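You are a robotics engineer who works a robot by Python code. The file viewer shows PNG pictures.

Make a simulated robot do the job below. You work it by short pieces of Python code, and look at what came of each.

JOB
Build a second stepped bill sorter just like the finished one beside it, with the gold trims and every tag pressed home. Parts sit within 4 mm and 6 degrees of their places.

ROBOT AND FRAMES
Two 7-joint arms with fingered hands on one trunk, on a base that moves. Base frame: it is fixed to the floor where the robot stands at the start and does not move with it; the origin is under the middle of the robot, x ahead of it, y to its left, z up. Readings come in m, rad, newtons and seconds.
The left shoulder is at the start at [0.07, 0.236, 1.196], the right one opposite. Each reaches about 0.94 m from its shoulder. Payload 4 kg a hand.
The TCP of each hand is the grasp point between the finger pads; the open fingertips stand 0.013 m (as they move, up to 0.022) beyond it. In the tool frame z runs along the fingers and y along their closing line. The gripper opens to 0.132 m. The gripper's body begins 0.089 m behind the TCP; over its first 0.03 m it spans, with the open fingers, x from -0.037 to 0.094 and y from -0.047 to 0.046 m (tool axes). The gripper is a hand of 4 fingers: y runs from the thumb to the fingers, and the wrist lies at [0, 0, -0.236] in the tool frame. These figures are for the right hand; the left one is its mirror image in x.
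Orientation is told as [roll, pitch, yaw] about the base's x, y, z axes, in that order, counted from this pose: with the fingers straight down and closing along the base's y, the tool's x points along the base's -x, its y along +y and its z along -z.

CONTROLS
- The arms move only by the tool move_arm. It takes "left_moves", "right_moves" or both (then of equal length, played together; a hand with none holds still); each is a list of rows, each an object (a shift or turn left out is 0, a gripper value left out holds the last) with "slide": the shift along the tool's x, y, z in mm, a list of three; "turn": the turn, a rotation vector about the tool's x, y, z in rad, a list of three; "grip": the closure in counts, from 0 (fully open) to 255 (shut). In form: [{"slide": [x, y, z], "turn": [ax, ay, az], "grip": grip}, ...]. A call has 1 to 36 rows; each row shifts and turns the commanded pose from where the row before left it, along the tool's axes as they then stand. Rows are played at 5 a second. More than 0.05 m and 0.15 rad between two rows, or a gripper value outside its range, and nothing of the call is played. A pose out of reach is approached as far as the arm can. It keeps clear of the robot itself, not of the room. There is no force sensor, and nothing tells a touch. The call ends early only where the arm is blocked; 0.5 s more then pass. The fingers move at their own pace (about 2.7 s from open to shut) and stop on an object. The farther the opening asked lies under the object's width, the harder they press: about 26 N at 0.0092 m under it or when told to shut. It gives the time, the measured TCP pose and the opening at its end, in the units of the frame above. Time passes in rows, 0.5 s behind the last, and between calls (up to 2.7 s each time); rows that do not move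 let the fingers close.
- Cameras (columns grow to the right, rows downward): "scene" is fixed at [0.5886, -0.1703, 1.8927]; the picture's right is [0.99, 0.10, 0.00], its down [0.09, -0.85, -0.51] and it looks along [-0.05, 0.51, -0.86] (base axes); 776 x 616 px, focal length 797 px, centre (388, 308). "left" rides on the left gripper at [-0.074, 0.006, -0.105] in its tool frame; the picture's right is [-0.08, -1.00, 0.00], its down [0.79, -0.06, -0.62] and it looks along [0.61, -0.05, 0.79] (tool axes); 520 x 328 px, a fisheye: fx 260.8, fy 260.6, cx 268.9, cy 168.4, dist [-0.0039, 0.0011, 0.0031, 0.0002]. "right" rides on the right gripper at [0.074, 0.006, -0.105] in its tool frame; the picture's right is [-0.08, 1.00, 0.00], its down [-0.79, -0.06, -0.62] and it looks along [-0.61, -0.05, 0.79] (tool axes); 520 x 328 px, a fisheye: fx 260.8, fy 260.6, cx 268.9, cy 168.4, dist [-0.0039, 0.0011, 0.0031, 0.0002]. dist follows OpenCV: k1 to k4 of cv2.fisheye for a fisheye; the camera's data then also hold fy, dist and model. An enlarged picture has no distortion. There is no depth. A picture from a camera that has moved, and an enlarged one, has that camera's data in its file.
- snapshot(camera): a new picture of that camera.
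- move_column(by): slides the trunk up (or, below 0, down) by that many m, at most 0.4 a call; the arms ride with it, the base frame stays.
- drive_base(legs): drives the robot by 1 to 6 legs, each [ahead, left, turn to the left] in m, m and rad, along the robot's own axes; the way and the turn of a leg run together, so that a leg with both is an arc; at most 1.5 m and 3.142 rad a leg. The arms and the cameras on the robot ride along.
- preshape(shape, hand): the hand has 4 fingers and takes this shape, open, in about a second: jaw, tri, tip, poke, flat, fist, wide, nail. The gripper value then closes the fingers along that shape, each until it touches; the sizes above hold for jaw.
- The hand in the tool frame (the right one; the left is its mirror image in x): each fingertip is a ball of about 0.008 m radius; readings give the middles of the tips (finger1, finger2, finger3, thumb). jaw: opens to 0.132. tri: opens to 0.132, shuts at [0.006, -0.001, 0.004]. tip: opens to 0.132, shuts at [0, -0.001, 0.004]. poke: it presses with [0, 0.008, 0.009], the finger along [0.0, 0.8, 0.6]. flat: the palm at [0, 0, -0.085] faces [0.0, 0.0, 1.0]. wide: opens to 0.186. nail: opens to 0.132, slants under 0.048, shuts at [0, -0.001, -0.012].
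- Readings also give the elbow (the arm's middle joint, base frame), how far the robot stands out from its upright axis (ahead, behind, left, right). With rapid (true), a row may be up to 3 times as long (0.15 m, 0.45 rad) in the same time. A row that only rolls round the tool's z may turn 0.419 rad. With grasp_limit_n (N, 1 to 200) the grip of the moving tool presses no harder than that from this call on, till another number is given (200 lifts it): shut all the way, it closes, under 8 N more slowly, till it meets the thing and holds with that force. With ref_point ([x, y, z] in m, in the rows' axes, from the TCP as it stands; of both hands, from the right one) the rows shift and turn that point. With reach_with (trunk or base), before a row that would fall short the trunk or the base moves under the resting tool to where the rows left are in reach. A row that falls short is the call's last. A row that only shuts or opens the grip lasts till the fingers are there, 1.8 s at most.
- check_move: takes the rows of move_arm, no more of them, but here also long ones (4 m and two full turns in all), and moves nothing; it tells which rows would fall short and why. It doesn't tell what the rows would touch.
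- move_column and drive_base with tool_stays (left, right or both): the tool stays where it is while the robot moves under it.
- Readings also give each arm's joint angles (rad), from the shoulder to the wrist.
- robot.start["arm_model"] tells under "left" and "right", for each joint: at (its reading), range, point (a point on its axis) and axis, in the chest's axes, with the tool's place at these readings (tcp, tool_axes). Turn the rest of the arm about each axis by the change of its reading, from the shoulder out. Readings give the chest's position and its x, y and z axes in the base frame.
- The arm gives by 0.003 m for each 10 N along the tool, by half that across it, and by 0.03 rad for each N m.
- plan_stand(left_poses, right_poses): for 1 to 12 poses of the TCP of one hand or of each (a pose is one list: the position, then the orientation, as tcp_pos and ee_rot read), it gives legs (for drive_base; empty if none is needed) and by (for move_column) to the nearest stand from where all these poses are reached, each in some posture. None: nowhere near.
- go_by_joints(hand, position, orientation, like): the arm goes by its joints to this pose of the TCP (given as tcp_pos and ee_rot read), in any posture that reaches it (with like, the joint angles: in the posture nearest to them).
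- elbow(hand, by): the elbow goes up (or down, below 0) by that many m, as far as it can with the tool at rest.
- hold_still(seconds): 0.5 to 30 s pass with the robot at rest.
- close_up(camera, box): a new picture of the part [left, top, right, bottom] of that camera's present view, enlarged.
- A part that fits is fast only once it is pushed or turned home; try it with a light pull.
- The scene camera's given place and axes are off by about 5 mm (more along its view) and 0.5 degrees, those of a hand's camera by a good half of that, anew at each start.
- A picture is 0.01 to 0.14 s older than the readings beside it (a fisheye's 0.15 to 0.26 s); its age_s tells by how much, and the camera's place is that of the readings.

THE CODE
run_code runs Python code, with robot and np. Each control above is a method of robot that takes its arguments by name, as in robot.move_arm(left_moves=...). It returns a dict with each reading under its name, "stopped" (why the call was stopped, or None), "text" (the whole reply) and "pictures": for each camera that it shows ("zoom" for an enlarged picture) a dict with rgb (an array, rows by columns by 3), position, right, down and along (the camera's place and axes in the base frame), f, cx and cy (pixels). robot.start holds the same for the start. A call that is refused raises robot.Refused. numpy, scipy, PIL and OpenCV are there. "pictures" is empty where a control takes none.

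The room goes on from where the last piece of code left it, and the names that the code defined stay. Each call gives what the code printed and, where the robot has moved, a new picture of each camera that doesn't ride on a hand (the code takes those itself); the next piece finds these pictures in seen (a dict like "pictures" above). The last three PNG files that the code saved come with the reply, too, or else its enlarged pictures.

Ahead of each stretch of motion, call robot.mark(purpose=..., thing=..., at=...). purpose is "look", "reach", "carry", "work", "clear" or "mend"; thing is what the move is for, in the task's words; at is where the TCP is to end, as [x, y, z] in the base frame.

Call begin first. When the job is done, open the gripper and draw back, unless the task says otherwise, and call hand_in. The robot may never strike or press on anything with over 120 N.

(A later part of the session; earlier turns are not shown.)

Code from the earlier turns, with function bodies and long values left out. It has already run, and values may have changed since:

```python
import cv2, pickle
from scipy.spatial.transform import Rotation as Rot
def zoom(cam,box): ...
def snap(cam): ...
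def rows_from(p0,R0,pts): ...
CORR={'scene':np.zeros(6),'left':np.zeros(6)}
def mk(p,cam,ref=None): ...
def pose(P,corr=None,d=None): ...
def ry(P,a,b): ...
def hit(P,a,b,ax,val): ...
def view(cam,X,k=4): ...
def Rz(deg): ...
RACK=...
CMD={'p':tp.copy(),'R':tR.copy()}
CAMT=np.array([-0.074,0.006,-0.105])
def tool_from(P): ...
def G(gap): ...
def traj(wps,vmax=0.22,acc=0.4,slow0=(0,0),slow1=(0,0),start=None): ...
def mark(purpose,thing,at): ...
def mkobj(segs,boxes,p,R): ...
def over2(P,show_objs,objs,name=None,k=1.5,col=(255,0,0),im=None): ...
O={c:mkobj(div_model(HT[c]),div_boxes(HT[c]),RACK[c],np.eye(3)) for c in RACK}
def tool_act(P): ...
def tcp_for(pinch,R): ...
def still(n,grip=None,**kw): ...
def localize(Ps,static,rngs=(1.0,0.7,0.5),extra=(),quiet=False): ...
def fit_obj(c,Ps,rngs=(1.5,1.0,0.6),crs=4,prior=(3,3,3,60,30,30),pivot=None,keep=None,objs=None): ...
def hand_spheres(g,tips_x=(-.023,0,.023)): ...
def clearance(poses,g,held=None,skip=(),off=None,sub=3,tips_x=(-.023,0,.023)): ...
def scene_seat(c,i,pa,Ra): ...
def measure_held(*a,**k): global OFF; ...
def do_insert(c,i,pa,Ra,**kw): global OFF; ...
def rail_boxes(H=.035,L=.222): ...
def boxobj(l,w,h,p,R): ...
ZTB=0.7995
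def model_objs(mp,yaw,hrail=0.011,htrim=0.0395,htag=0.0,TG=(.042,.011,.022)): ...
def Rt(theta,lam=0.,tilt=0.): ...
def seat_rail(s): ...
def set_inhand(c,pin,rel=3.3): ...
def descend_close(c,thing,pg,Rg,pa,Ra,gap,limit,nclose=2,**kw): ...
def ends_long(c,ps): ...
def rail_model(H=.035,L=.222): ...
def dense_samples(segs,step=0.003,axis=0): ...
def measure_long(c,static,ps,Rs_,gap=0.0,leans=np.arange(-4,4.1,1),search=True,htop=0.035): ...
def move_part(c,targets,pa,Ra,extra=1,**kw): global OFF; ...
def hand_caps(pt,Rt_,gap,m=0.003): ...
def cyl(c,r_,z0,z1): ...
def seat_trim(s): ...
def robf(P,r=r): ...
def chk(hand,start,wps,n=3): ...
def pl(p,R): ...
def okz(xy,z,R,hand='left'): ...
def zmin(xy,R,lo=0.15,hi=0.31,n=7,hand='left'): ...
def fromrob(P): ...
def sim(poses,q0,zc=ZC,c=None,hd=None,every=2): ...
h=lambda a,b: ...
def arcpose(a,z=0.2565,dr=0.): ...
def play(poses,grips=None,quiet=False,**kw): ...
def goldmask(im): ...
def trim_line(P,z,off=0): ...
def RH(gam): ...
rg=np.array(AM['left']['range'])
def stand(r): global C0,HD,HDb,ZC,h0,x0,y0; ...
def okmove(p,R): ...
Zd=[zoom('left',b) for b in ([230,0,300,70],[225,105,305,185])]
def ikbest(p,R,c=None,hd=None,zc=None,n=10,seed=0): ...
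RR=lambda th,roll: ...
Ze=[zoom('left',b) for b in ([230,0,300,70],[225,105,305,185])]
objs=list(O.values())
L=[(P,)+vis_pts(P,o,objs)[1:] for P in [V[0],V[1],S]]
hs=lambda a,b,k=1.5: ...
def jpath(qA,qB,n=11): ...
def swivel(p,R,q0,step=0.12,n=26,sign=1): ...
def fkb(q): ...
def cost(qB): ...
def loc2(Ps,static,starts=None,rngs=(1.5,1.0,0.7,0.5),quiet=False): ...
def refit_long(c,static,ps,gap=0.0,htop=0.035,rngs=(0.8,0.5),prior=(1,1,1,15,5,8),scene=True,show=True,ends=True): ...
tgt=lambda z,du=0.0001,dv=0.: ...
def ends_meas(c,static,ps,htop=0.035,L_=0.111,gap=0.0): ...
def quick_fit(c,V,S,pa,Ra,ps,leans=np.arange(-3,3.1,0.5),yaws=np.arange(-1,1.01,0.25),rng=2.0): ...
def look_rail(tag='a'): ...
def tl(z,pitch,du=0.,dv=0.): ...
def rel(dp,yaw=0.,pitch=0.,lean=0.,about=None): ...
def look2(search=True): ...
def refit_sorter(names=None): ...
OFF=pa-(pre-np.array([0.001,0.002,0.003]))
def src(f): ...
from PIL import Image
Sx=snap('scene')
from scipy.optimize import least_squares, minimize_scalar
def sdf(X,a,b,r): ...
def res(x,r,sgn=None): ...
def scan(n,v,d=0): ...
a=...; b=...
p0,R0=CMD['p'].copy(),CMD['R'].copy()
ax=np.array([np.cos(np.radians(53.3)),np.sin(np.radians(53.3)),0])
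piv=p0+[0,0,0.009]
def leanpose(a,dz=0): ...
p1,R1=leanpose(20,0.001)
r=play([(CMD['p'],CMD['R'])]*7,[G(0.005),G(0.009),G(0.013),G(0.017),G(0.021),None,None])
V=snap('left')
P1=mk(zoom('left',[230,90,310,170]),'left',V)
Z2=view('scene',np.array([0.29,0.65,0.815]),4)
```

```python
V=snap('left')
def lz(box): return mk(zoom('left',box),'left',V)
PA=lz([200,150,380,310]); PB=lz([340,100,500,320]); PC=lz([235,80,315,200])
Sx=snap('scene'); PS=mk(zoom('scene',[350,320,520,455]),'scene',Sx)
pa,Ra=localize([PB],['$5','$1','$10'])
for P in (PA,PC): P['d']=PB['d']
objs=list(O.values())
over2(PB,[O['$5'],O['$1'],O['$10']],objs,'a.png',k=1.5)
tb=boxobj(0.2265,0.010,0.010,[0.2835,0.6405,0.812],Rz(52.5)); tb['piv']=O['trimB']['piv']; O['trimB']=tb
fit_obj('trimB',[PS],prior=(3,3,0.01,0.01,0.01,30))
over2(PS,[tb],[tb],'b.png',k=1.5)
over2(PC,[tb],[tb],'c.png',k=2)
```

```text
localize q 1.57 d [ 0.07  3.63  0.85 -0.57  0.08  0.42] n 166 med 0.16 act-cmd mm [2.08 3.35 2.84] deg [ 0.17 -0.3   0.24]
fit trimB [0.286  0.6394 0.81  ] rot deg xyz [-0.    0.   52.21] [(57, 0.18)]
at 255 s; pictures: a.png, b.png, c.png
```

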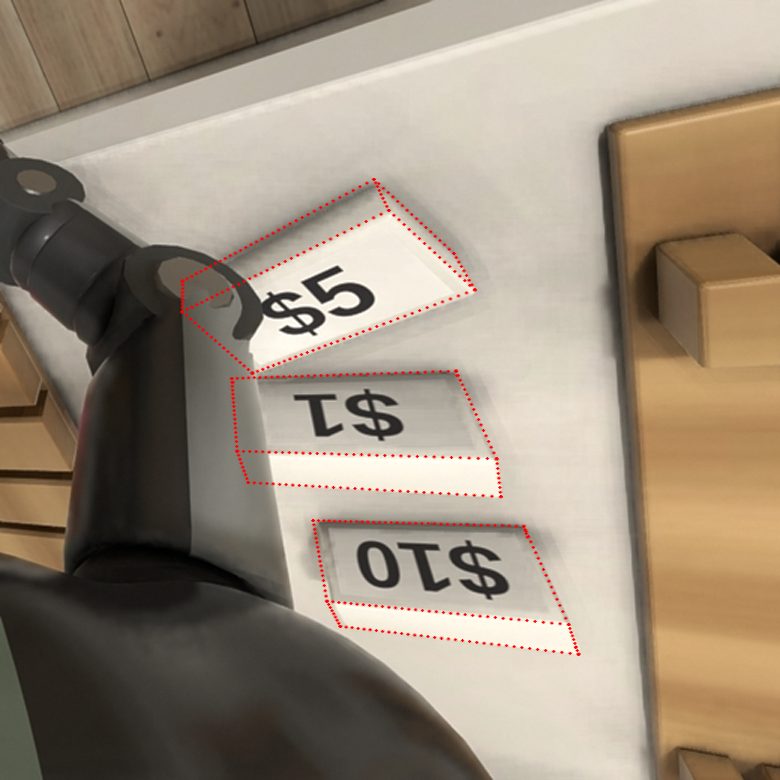

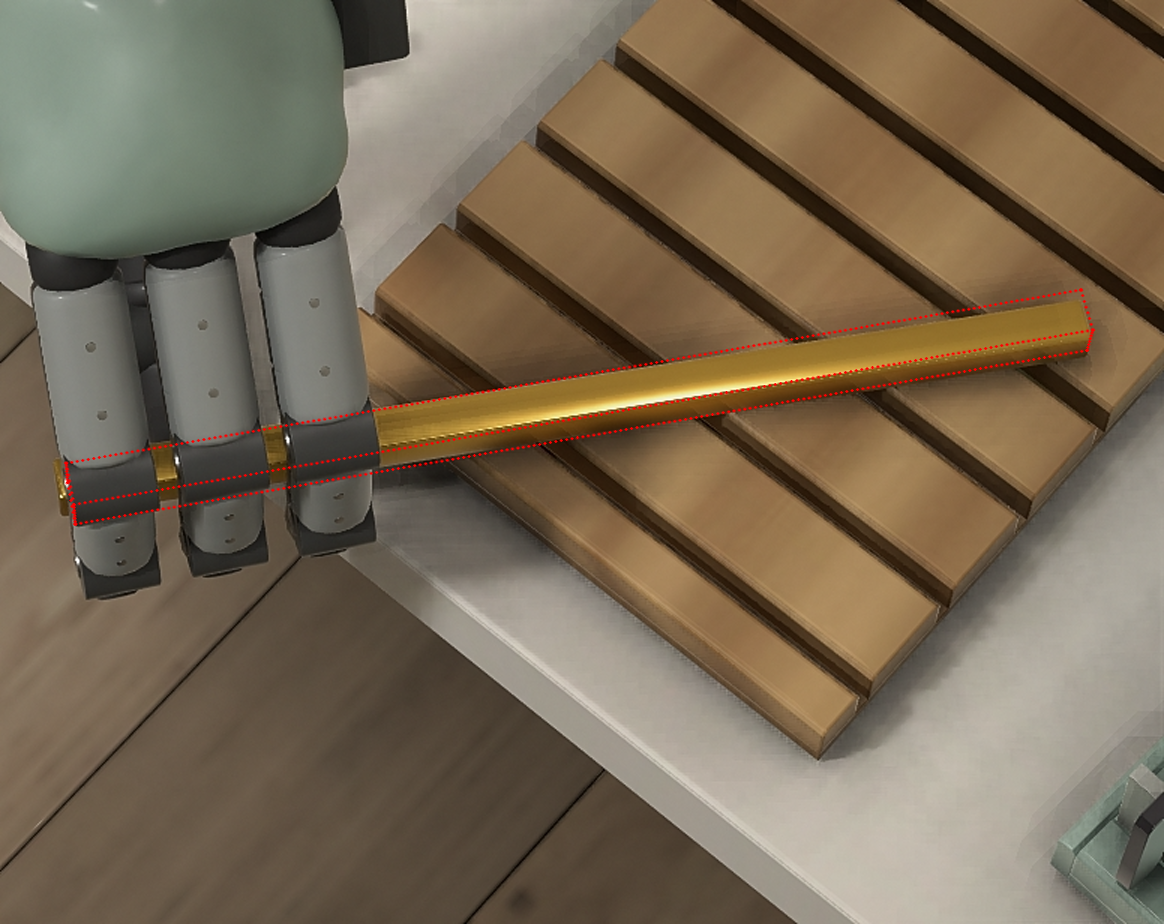

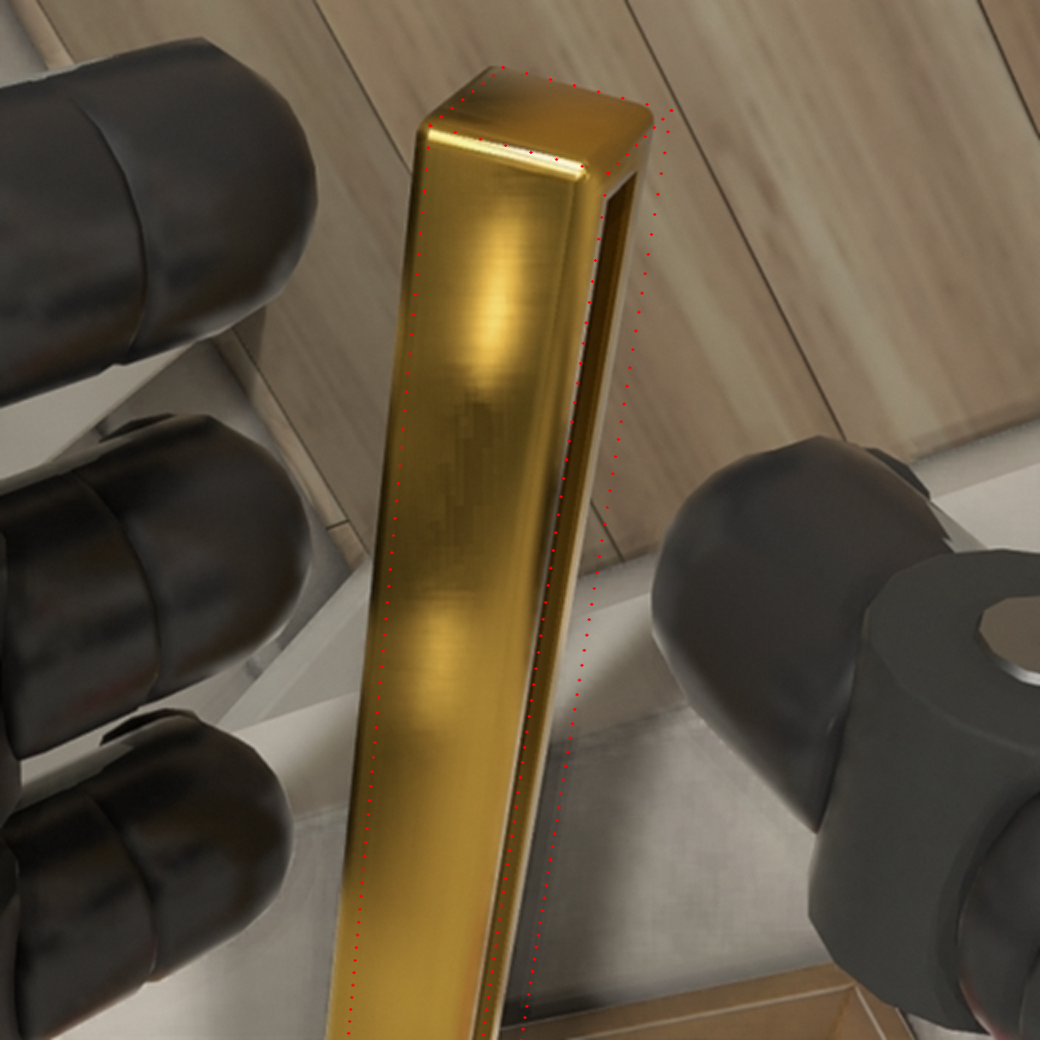

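```python
def k15(a,b): return (a+.5)/1.5-.5,(b+.5)/1.5-.5
rs=[ry(PS,*k15(*q)) for q in [(400,406),(700,358),(1075,300),(400,466),(700,417),(1075,354),(1087,320),(1089,343),(56,480)]]
rh=[ry(PC,*h(*q)) for q in [(415,160),(378,520),(327,1030),(648,150),(584,520),(502,1030),(520,74),(630,98),(455,97)]]
def sdfb(X,L,a,b,r):
    q=np.abs(X)-np.array([L/2-r,a/2-r,b/2-r]); return np.linalg.norm(np.maximum(q,0),axis=-1)+np.minimum(q.max(-1),0)-r
def res(x,r=0.0007):
    p=np.array([0.285,0.640,0.817])+x[:3]*1e-3; R=Rz(x[3]); out=[]
    for k,(C,dd) in enumerate(rs+rh):
        t0=(0.817-C[2])/dd[2]; ts=t0+np.linspace(-0.015,0.015,601)
        out.append(sdfb((C+ts[:,None]*dd-p)@R,x[6]*1e-3,x[4]*1e-3,x[5]*1e-3,r).min()*1e3*(1 if k<len(rs) else 2))
    C,dd=ry(PC,*h(585,180)); c_,d_=R.T@(C-p),R.T@dd; e2=np.array([-x[6]/2e3+r*.42,x[4]/2e3-r*.42,x[5]/2e3-r*.42]); out+=list(((e2-c_)-((e2-c_)@d_)*d_)*1e3)
    return np.array(out)
s_=least_squares(res,[0,0,0,52,9.5,9.5,227],jac='3-point'); print(np.round(s_.x,2),np.round(s_.fun,2))
print('shelf edge',[np.round(hit(PS,*k15(*q),2,ZTB),4) for q in [(400,566),(600,720),(800,876)]],[np.round(hit(PB,*k15(*q),2,ZTB),4) for q in [(100,155),(600,22)]])
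print('rack corner',np.round(hit(PS,*k15(822,757),2,ZTB),4),np.round(hit(PS,*k15(822,733),2,0.812),4))
```

```text
[  1.15  -2.4    0.99  51.45   9.72  10.25 226.68] [-0.25 -0.13 -0.42  0.39  0.13 -0.59 -0.05  0.05  1.22 -0.04  0.09  0.13 -0.03 -0.15  0.53 -0.42  0.15 -0.21 -0.42 -0.   -0.19]
shelf edge [array([0.2768, 0.5897, 0.7995]), array([0.3324, 0.591 , 0.7995]), array([0.3866, 0.5919, 0.7995])] [array([0.1941, 0.5929, 0.7995]), array([0.1202, 0.5945, 0.7995])]
rack corner [0.3734 0.616  0.7995] [0.3723 0.6156 0.812 ]
at 255 s; pictures: none, as the robot has not moved
```

```python
q=np.array(CMD['last']['left_joint angles']); print(q, rg.T)
yawT=51.5; ex=np.array([np.cos(np.radians(yawT)),np.sin(np.radians(yawT)),0]); ey=np.array([-ex[1],ex[0],0]); ez=np.array([0,0,1.])
cT=np.array([0.2858,0.638,0.817])
RB_=np.stack([ex,-ez,ey],1); RE_=np.stack([-ex,ez,ey],1); print(np.linalg.det(RB_),np.linalg.det(RE_))
pin=cT-0.084*ex
for nm,R in (('B',RB_),('E',RE_)):
    print(nm); 
    for x in ikbest(tcp_for(pin,R),R,n=24)[:8]: print('  ',x)
poses=[(tcp_for(pin,R),R) for R in [Rt(231.5,l) for l in range(-20,91,10)]]
sim(poses,q,every=1)
```

```text
[ 1.538  1.382 -2.119  1.644 -0.991  0.356 -0.009] [[-1.1519 -0.4014 -2.5656  0.0349 -1.4661 -2.0071 -3.002 ]
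 [ 2.9671  2.5656  2.5656  2.5133  1.4661  2.0071  3.002 ]]
0.9999999999999999 0.9999999999999999
B
   (0.1, [-0.21, -0.23, -0.01, 1.46, 1.31, 0.31, -2.9], [0.37, 0.14, 0.95])
   (0.1, [-0.21, -0.23, -0.01, 1.46, 1.31, 0.31, -2.9], [0.37, 0.14, 0.95])
   (0.1, [-0.21, -0.23, -0.01, 1.46, 1.31, 0.31, -2.9], [0.37, 0.14, 0.95])
   (0.1, [-0.21, -0.23, -0.01, 1.46, 1.31, 0.31, -2.9], [0.37, 0.14, 0.95])
   (0.1, [-0.21, -0.23, -0.01, 1.46, 1.31, 0.31, -2.9], [0.37, 0.14, 0.95])
   (0.1, [-0.21, -0.23, -0.01, 1.46, 1.31, 0.31, -2.9], [0.37, 0.14, 0.95])
E
   (0.13, [-0.21, -0.28, 0.05, 1.48, 1.24, 0.35, 0.21], [0.39, 0.14, 0.96])
   (0.13, [-0.21, -0.28, 0.05, 1.48, 1.24, 0.35, 0.21], [0.39, 0.14, 0.96])
   (0.13, [-0.21, -0.28, 0.05, 1.48, 1.24, 0.35, 0.21], [0.39, 0.14, 0.96])
   (0.13, [-0.21, -0.28, 0.05, 1.48, 1.24, 0.35, 0.21], [0.39, 0.14, 0.96])
   (0.13, [-0.21, -0.28, 0.05, 1.48, 1.24, 0.35, 0.21], [0.39, 0.14, 0.96])
   (0.13, [-0.21, -0.28, 0.05, 1.48, 1.24, 0.35, 0.21], [0.39, 0.14, 0.96])
   (0.13, [-0.21, -0.28, 0.05, 1.48, 1.24, 0.35, 0.21], [0.39, 0.14, 0.96])
   (0.13, [-0.21, -0.28, 0.05, 1.48, 1.24, 0.35, 0.21], [0.39, 0.14, 0.96])
0 [0.233 0.573 0.821] err 0.000 marg 0.34 [ 1.13  1.38 -1.62  1.64 -1.13  0.24 -0.07] elbow [0.03 0.41 1.25]
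1 [0.233 0.573 0.821] err 0.000 marg 0.33 [ 1.09  1.41 -1.56  1.79 -1.13  0.01  0.05] elbow [0.03 0.41 1.25]
2 [0.234 0.572 0.821] err 0.000 marg 0.31 [ 1.12  1.39 -1.59  1.92 -1.16 -0.22  0.18] elbow [0.03 0.41 1.25]
3 [0.234 0.572 0.821] err 0.000 marg 0.26 [ 1.21  1.34 -1.71  2.01 -1.21 -0.44  0.34] elbow [0.04 0.42 1.25]
4 [0.235 0.571 0.821] err 0.000 marg 0.19 [ 1.36  1.23 -1.94  2.06 -1.28 -0.62  0.56] elbow [0.07 0.45 1.25]
5 [0.235 0.571 0.821] err 0.000 marg 0.12 [ 1.53  1.   -2.27  2.08 -1.34 -0.73  0.89] elbow [0.13 0.5  1.26]
6 [0.236 0.57  0.82 ] err 0.000 marg 0.00 [ 1.6   0.65 -2.57  2.06 -1.38 -0.7   1.3 ] elbow [0.24 0.55 1.28]
7 [0.236 0.57  0.82 ] err 0.012 marg 0.00 [ 1.53  0.53 -2.57  1.97 -1.47 -0.68  1.43] elbow [0.28 0.55 1.25]
8 [0.237 0.57  0.819] err 0.033 marg 0.00 [ 1.47  0.49 -2.57  1.85 -1.47 -0.66  1.4 ] elbow [0.29 0.55 1.24]
9 [0.237 0.57  0.818] err 0.057 marg 0.00 [ 1.41  0.45 -2.57  1.72 -1.47 -0.67  1.38] elbow [0.3  0.55 1.21]
10 [0.237 0.569 0.817] err 0.086 marg 0.00 [ 1.32  0.42 -2.57  1.56 -1.47 -0.7   1.34] elbow [0.31 0.54 1.19]
11 [0.237 0.569 0.817] err 0.070 marg 0.00 [ 0.58  0.   -1.41  0.03 -1.47 -2.01  0.9 ] elbow [0.41 0.38 1.  ]
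at 255 s; pictures: none, as the robot has not moved
```

```python
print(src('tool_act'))
pa,Ra=tool_act(PC)
outl={'f1':([(205,42),(270,90),(310,160),(316,210),(298,270),(262,305)],-0.023),'f2':([(230,428),(280,470),(307,520),(308,560),(290,610),(255,645)],0),'f3':([(195,715),(250,752),(288,810),(290,850),(272,900),(240,930)],0.023),'th':([(760,450),(700,482),(665,540),(652,600),(668,650),(700,700)],0)}
for k,(pts,x_) in outl.items():
    rr=[ry(PC,*h(*q_)) for q_ in pts]
    f=lambda y:[np.linalg.norm(np.cross(pa+Ra@np.array([x_,y[0]*1e-3,y[1]*1e-3])-C,d))*1e3-y[2] for C,d in rr]
    s_=least_squares(f,[-20 if k=='th' else 19,4,8]); print(k,np.round(s_.x,2),np.round(s_.fun,2))
print('trim centre at pinch in tool',np.round(Ra.T@(np.array([0.28615,0.6376,0.818])-0.084*ex-pa)*1e3,1))
# depth of the trim in the earlier good hold
for nm,P,pts in (('Ze',Ze[1],[((772,20),(917,20)),((744,500),(857,500))]),('Zd',Zd[1],[((778,20),(922,20)),((735,500),(848,500))])):
    pt_,Rt_=tool_from(P)
    for a_,b_ in pts:
        ds=[Rt_.T@ry(P,q_[0]-520,q_[1])[1] for q_ in (a_,b_)]; C=Rt_.T@(pose(P)[0]-pt_)
        w=lambda z: [C+d*(z-C[2])/d[2] for d in ds]
        A_,B_=w(0); z=(0.0095/abs(A_[1]-B_[1]))*(0-C[2])+C[2]; print(nm,'top z',round(z*1e3,1),np.round(np.array(w(z))*1e3,1).tolist())
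```

```text
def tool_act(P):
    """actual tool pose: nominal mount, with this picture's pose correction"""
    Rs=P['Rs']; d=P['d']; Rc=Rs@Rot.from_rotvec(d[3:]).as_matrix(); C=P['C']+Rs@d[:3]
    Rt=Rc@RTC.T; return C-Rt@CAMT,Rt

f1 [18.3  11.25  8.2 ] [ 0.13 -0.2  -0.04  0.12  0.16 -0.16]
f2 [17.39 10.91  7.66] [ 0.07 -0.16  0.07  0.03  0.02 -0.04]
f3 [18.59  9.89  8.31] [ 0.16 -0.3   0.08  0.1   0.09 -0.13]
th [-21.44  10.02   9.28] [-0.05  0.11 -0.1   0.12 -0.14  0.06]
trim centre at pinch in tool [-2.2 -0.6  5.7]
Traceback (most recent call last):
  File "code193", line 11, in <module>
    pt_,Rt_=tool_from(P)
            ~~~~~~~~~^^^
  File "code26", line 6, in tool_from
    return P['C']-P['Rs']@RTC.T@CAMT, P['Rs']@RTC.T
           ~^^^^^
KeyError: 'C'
at 255 s; pictures: none, as the robot has not moved
```

```python
print('CORR',CORR)
ref=L[0][0]
Pe=mk(Ze[1],'left'); Pe['Rs']=ref['Rs']
def width_depth(P,prs,w=0.0095,conv=lambda q:q):
    pt_,Rt_=tool_act(P); C=Rt_.T@(pose(P)[0]-pt_)
    for a_,b_ in prs:
        ds=[Rt_.T@ry(P,*conv(q_))[1] for q_ in (a_,b_)]
        ww=lambda z: [C+d*(z-C[2])/d[2] for d in ds]
        A_,B_=ww(0); z=(w/abs(A_[1]-B_[1]))*(0-C[2])+C[2]; print('top z',round(z*1e3,1),np.round(np.array(ww(z))*1e3,1).tolist())
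width_depth(Pe,[((252,20),(397,20)),((224,500),(337,500))])
Image.fromarray(cv2.resize(Pe['rgb'],None,fx=2,fy=2,interpolation=cv2.INTER_CUBIC)).save('a.png')
def ballfit(P,pts,x_,y0):
    pa,Ra=tool_act(P); rr=[ry(P,*h(*q_)) for q_ in pts]
    f=lambda y:[np.linalg.norm(np.cross(pa+Ra@np.array([x_,y[0]*1e-3,y[1]*1e-3])-C,d))*1e3-y[2] for C,d in rr]
    s_=least_squares(f,[y0,4,8]); print(np.round(s_.x,2),np.round(s_.fun,2))
Image.fromarray(cv2.resize(PC['rgb'],None,fx=2,fy=2,interpolation=cv2.INTER_CUBIC)).save('b.png')
```

```text
CORR {'scene': array([ 0.0035, -0.0015, -0.0001, -0.0008, -0.0038, -0.0021]), 'left': array([ 0.0008,  0.0003,  0.0005,  0.001 , -0.0016,  0.0022]), 'right': array([0., 0., 0., 0., 0., 0.])}
top z -3.5 [[-27.0, 4.0, -3.5], [-27.7, -5.5, -3.5]]
top z 0.2 [[18.2, 3.6, 0.2], [17.4, -5.9, 0.2]]
at 255 s; pictures: a.png, b.png
```

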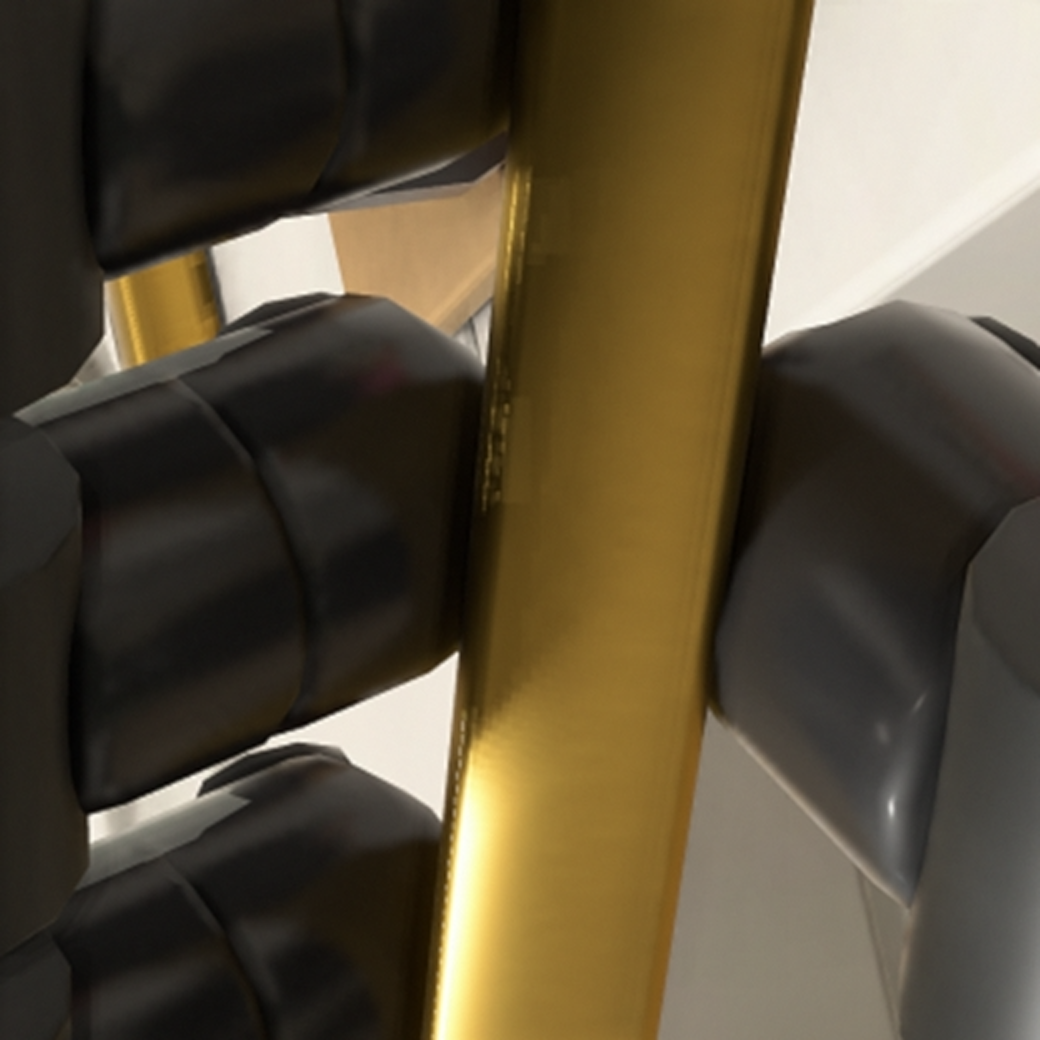

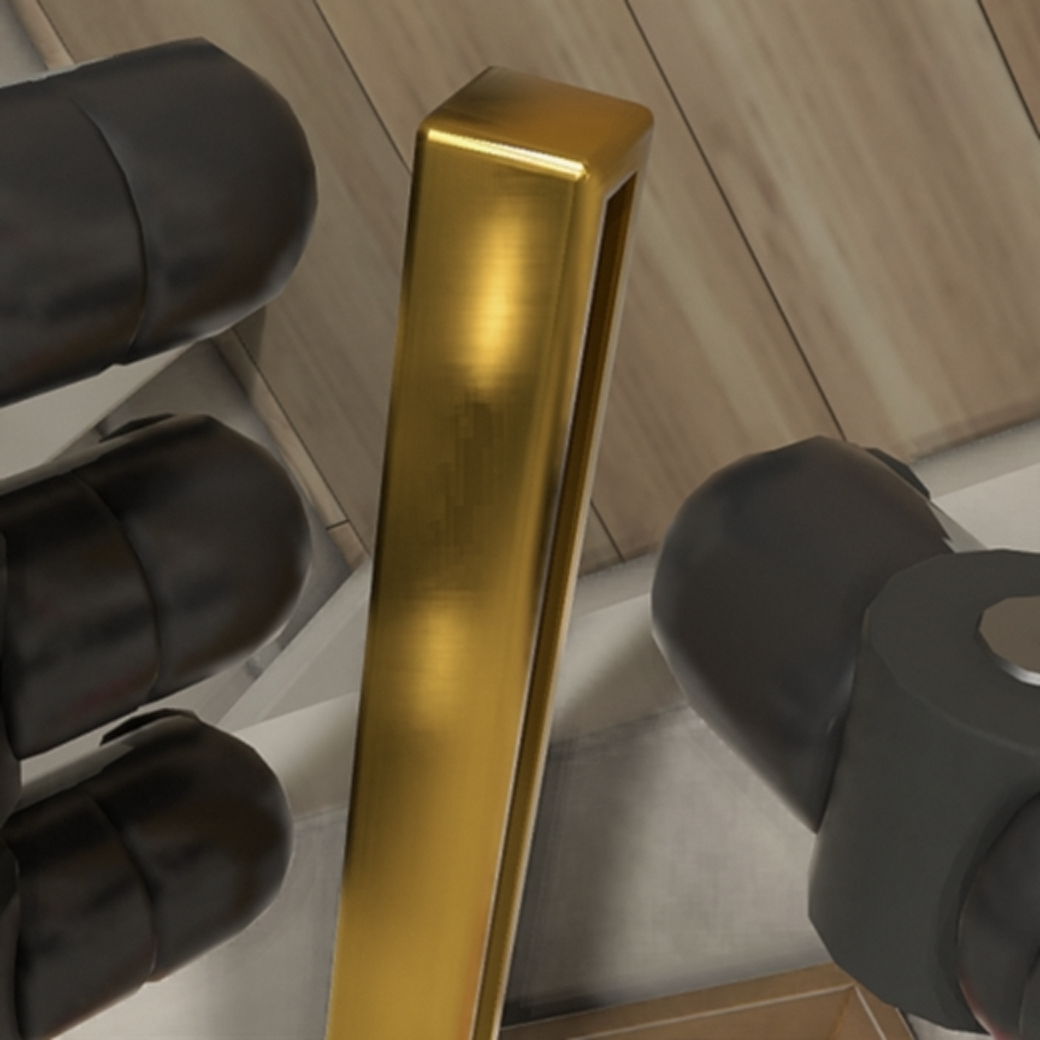

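```python
OFF=np.array([0.0021,0.0033,0.0028])
cT=np.array([0.28615,0.6376,0.818]); yawT=51.45; ex=Rz(yawT)[:,0]
O['trimB']['p']=np.array([0.28615,0.6376,0.813]); O['trimB']['R']=Rz(yawT)
Rg=Rt(180+yawT,-3); pinc=cT-0.084*ex-OFF
pg=pinc-Rg@np.array([0,-0.001,0.0]); pg[2]=0.823
print(pg,CMD['p'])
poses,_=traj([(pg,Rg)],vmax=0.12)
for p,R in poses: print(np.round(R.T@(pinc-p)*1e3,1),end=' ')
mark('mend','gold trim',pg)
r=play(poses+[poses[-1]]*2,[None]*len(poses)+[None,255],grasp_limit_n=10)
r=still(1)
V=snap('left'); PC=lz([235,80,315,200])
Image.fromarray(V['rgb']).resize((1040,656),Image.LANCZOS).save('a.png')
Image.fromarray(cv2.resize(PC['rgb'],None,fx=2,fy=2,interpolation=cv2.INTER_CUBIC)).save('b.png')
print(r['left_finger_gap'],r['left_fingertips'])
```

```text
[0.2325 0.568  0.823 ] [0.2317 0.5713 0.8207]
[-2.  -0.7  5.8] [-1.7 -0.9  6. ] [-1.3 -1.1  6.3] [-0.9 -1.3  6.7] [-0.5 -1.4  7.2] [-0.1 -1.4  7.6] [ 0.  -1.4  7.7] t 257.9 stop None tcp [0.2323 0.5675 0.8238] dev mm [-0.1 -0.5  0.8] rot dev deg [ 0.06 -0.02  0.01] gap 0.0065 q [ 1.57  1.4  -2.09  1.93 -1.06 -0.13  0.18]
t 258.2 stop None tcp [0.2325 0.5675 0.8238] dev mm [-0.  -0.5  0.8] rot dev deg [ 0.06 -0.02  0.01] gap 0.0058 q [ 1.56  1.4  -2.09  1.93 -1.06 -0.13  0.18]
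0.0058 [[-0.0234, 0.01, 0.005], [0.0007, 0.0099, 0.0057], [0.0233, 0.0107, 0.0051], [-0.0001, -0.013, 0.003]]
at 258 s; pictures: scene, a.png, b.png
```

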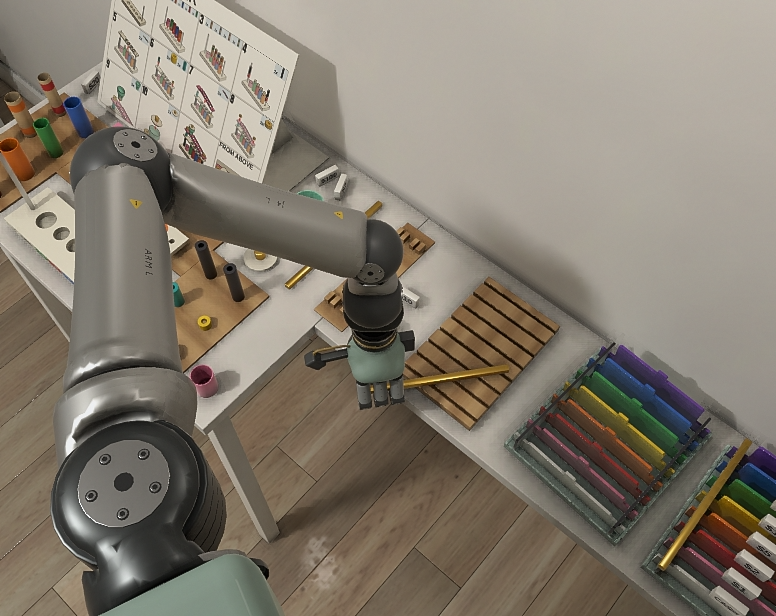

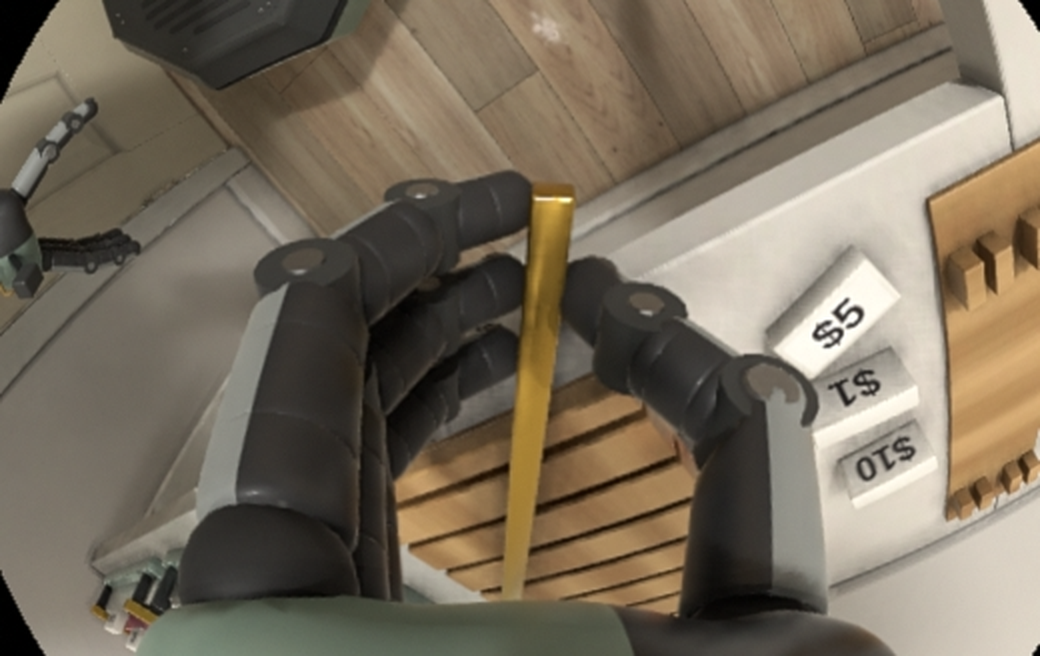

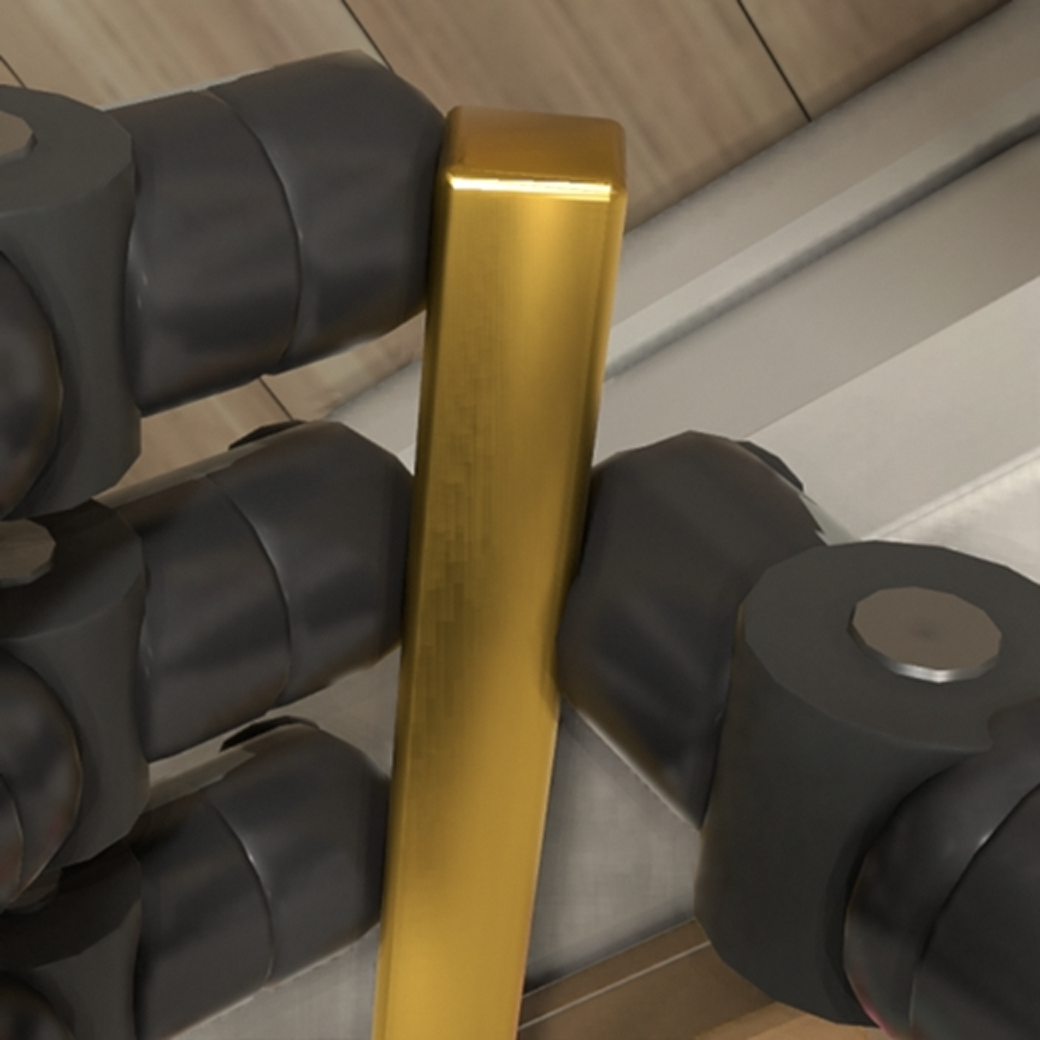

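```python
width_depth(PC,[((436,220),(624,220)),((374,1020),(519,1020))],w=0.0097,conv=lambda q:h(*q))
hc=np.array([0,-0.0014,0.007])  # trim axis point in the tool frame
c0=CMD['p']+CMD['R']@hc; print(c0)
c1=np.array([0.2858,0.633,0])-0.084*Rz(85.8)[:,0]-OFF; c1[2]=c0[2]+0.0008
def seq(n=12,lam1=-82):
    out=[]
    for s in np.linspace(0,1,n+1)[1:]:
        e=s*s*(3-2*s); e2=min(1,s*1.5); e2=e2*e2*(3-2*e2)
        R=Rt(231.45+(265.8-231.45)*e2,-3+(lam1+3)*e); c=c0+(c1-c0)*e2+[0,0,0.007*min(1,s*5,(1-s)*4)]
        out.append((c-R@hc,R))
    return out
poses=seq(16)
q=np.array(CMD['last']['left_joint angles']); sim(poses,q)
O['shelf']=mkobj(np.zeros((0,2,3)),[((0.08,0.591,0.77),(0.9,0.874,0.7995)),((-0.645,0.355,0.77),(0.08,0.874,0.7995)),((0.233,0.615,0.79),(0.373,0.85,0.812))],np.zeros(3),np.eye(3))
print(clearance(poses,0.006,skip=['trimB'],off=np.array([0.002,0.003,0])),clearance([poses[-1]]*2,0.024,skip=['trimB'],off=np.array([0.002,0.003,0])))
print(max(np.degrees(Rot.from_matrix(a[1].T@b[1]).magnitude()) for a,b in zip(poses[:-1],poses[1:])))
print(robot.check_move(left_moves=rows_from(CMD['p'],CMD['R'],[(p,R,None) for p,R in poses]))['text'][:600])
```

```text
top z 1.1 [[-26.9, 3.4, 1.1], [-27.7, -6.3, 1.1]]
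top z -0.6 [[29.3, 3.8, -0.6], [28.6, -5.9, -0.6]]
[0.2317 0.5686 0.8159]
0 [0.234 0.568 0.825] err 0.000 marg 0.32 [ 1.09  1.42 -1.55  1.89 -1.15 -0.14  0.15] elbow [0.03 0.4  1.25]
2 [0.241 0.564 0.83 ] err 0.000 marg 0.34 [ 1.04  1.44 -1.49  1.85 -1.13 -0.01  0.19] elbow [0.02 0.4  1.25]
4 [0.251 0.559 0.83 ] err 0.000 marg 0.44 [ 0.84  1.47 -1.32  1.79 -1.03  0.2   0.24] elbow [0.02 0.38 1.25]
6 [0.262 0.553 0.83 ] err 0.000 marg 0.66 [ 0.42  1.52 -1.01  1.72 -0.81  0.46  0.32] elbow [0.01 0.37 1.26]
8 [0.27  0.548 0.829] err 0.000 marg 0.88 [ 0.17  1.53 -0.95  1.64 -0.47  0.73  0.43] elbow [0.   0.36 1.25]
10 [0.272 0.546 0.828] err 0.000 marg 1.01 [ 0.09  1.44 -0.98  1.48 -0.25  1.    0.49] elbow [0.01 0.36 1.22]
12 [0.271 0.546 0.825] err 0.000 marg 0.78 [ 0.02  1.28 -0.82  1.27 -0.46  1.23  0.29] elbow [0.02 0.35 1.17]
14 [0.271 0.546 0.821] err 0.000 marg 0.63 [ 0.12  1.21 -0.94  1.14 -0.41  1.38  0.29] elbow [0.03 0.36 1.15]
15 [0.271 0.546 0.819] err 0.000 marg 0.61 [ 0.13  1.2  -0.97  1.12 -0.36  1.4   0.32] elbow [0.04 0.36 1.14]
{'shelf': np.float64(5.1)} {'shelf': np.float64(5.1)}
8.480707213008436
every row is in reach
left fingertips at the last pose, as now bent (base frame): [[0.528, 0.265, 0.829], [0.543, 0.282, 0.829], [0.557, 0.3, 0.83], [0.538, 0.286, 0.807]]
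at 258 s; pictures: scene
```

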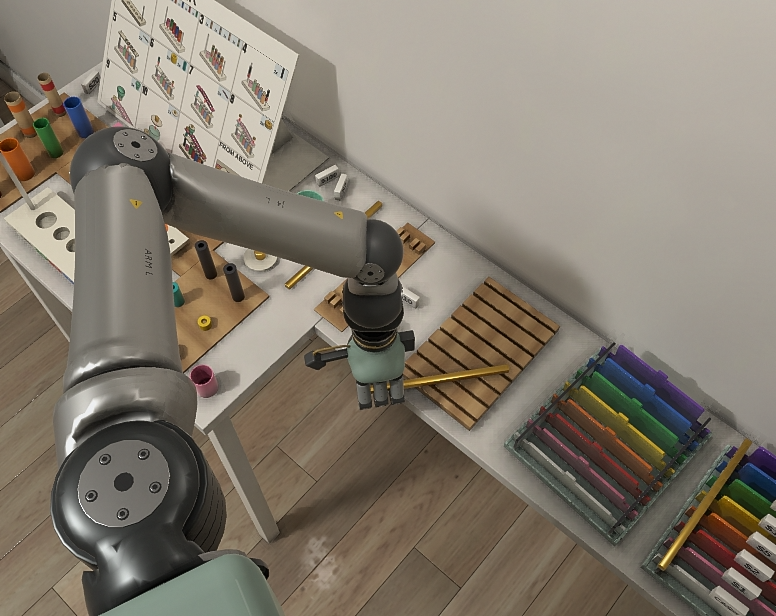

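```python
c1[2]=0.8175
poses=seq(15,-75)
print(clearance(poses,0.006,skip=['trimB'],off=np.array([0.002,0.003,0])))
mark('mend','gold trim',poses[-1][0])
r=play(poses+[poses[-1]])
V=snap('left'); PC=lz([200,80,340,260])
Image.fromarray(V['rgb']).resize((1040,656),Image.LANCZOS).save('a.png')
Image.fromarray(cv2.resize(PC['rgb'],None,fx=2,fy=2,interpolation=cv2.INTER_CUBIC)).save('b.png')
Z2=view('scene',np.array([0.28,0.62,0.815]),4); Image.fromarray(Z2['rgb']).save('c.png')
print(r['left_finger_gap'],r['left_fingertips'])
```

```text
{}
t 261.9 stop None tcp [0.2724 0.5465 0.821 ] dev mm [1.2 0.1 0.3] rot dev deg [ 0.05 -0.12 -0.02] gap 0.0059 q [ 0.55  1.29 -1.79  1.22  0.74  1.2   1.14]
0.0059 [[-0.0234, 0.01, 0.005], [-0.0004, 0.0097, 0.0049], [0.0233, 0.0107, 0.0051], [-0.0001, -0.013, 0.003]]
at 262 s; pictures: scene, a.png, b.png, c.png
```

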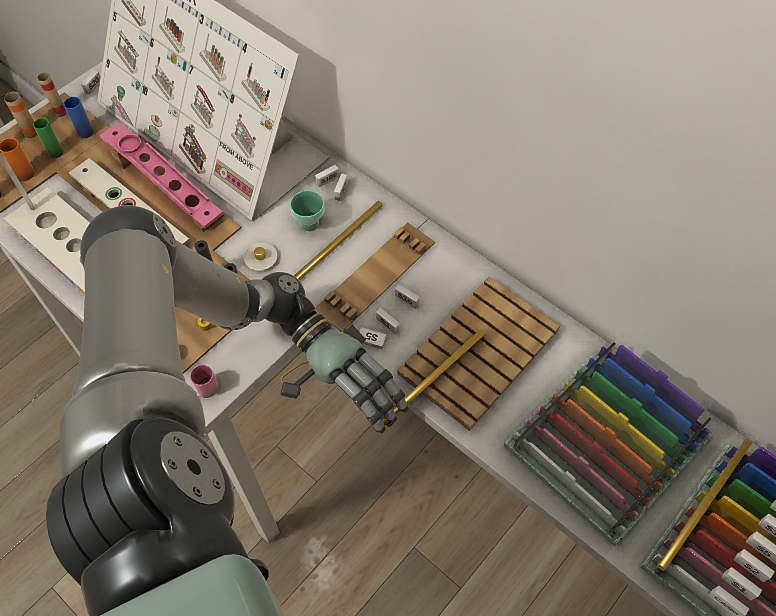

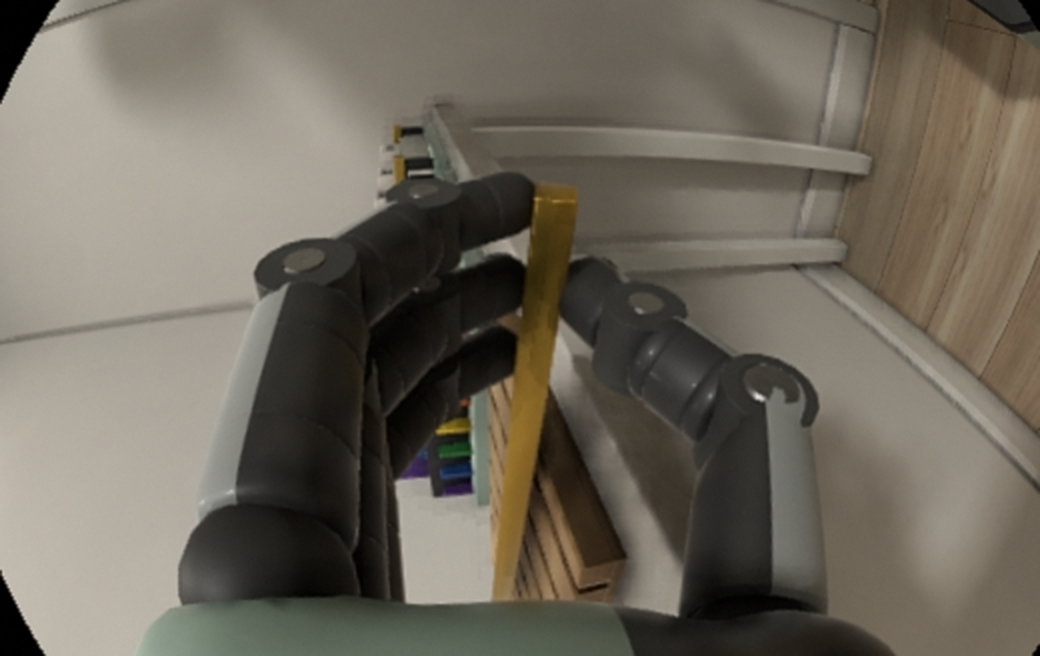

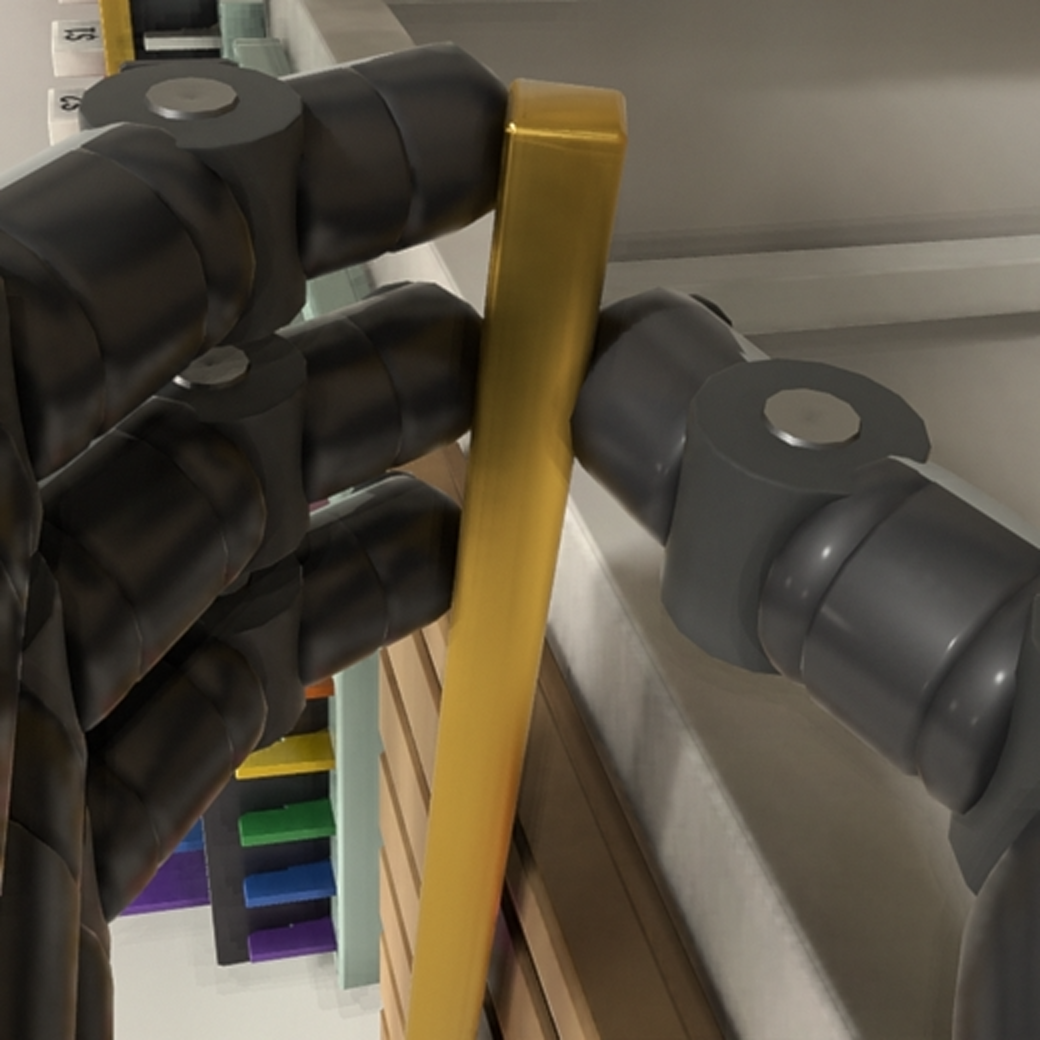

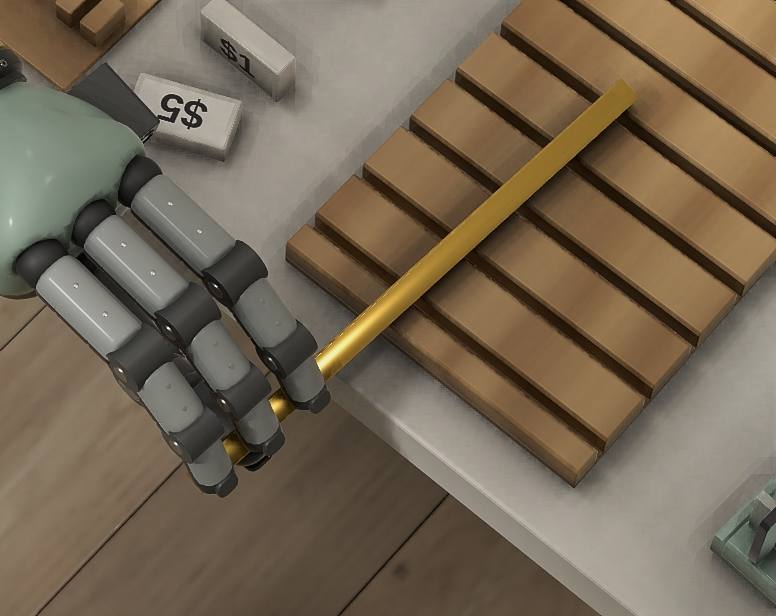

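```python
cc=CMD['p']+CMD['R']@hc
ce=cc+np.array([-0.001,0,0]); ce[2]=0.816
poses=[(CMD['p'],CMD['R'])]*3
for s in np.linspace(0,1,14)[1:]:
    e=s*s*(3-2*s); R=Rt(265.8,-75+72*e); poses.append((cc+(ce-cc)*min(1,3*s)-R@hc,R))
mark('mend','gold trim',poses[-1][0])
r=play(poses+[poses[-1]],[G(0.014),G(0.024)]+[None]*(len(poses)-1))
V=snap('left'); PC=lz([235,80,315,200]); PD=lz([200,80,340,300])
Image.fromarray(V['rgb']).resize((1040,656),Image.LANCZOS).save('a.png')
Image.fromarray(cv2.resize(PC['rgb'],None,fx=2,fy=2,interpolation=cv2.INTER_CUBIC)).save('b.png')
Z2=view('scene',np.array([0.28,0.62,0.815]),4); Image.fromarray(Z2['rgb']).save('c.png')
print(r['left_finger_gap'],r['left_fingertips'])
```

```text
t 266.7 stop None tcp [0.2783 0.5459 0.8243] dev mm [0.8 0.1 1.2] rot dev deg [ 0.09 -0.33 -0.08] gap 0.0231 q [ 1.44  1.37 -1.97  2.05 -1.06 -0.22  0.91]
0.0231 [[-0.0235, 0.0203, 0.0053], [-0.0004, 0.0201, 0.0056], [0.0233, 0.0205, 0.0061], [-0.0001, -0.0211, 0.003]]
at 267 s; pictures: scene, a.png, b.png, c.png
```

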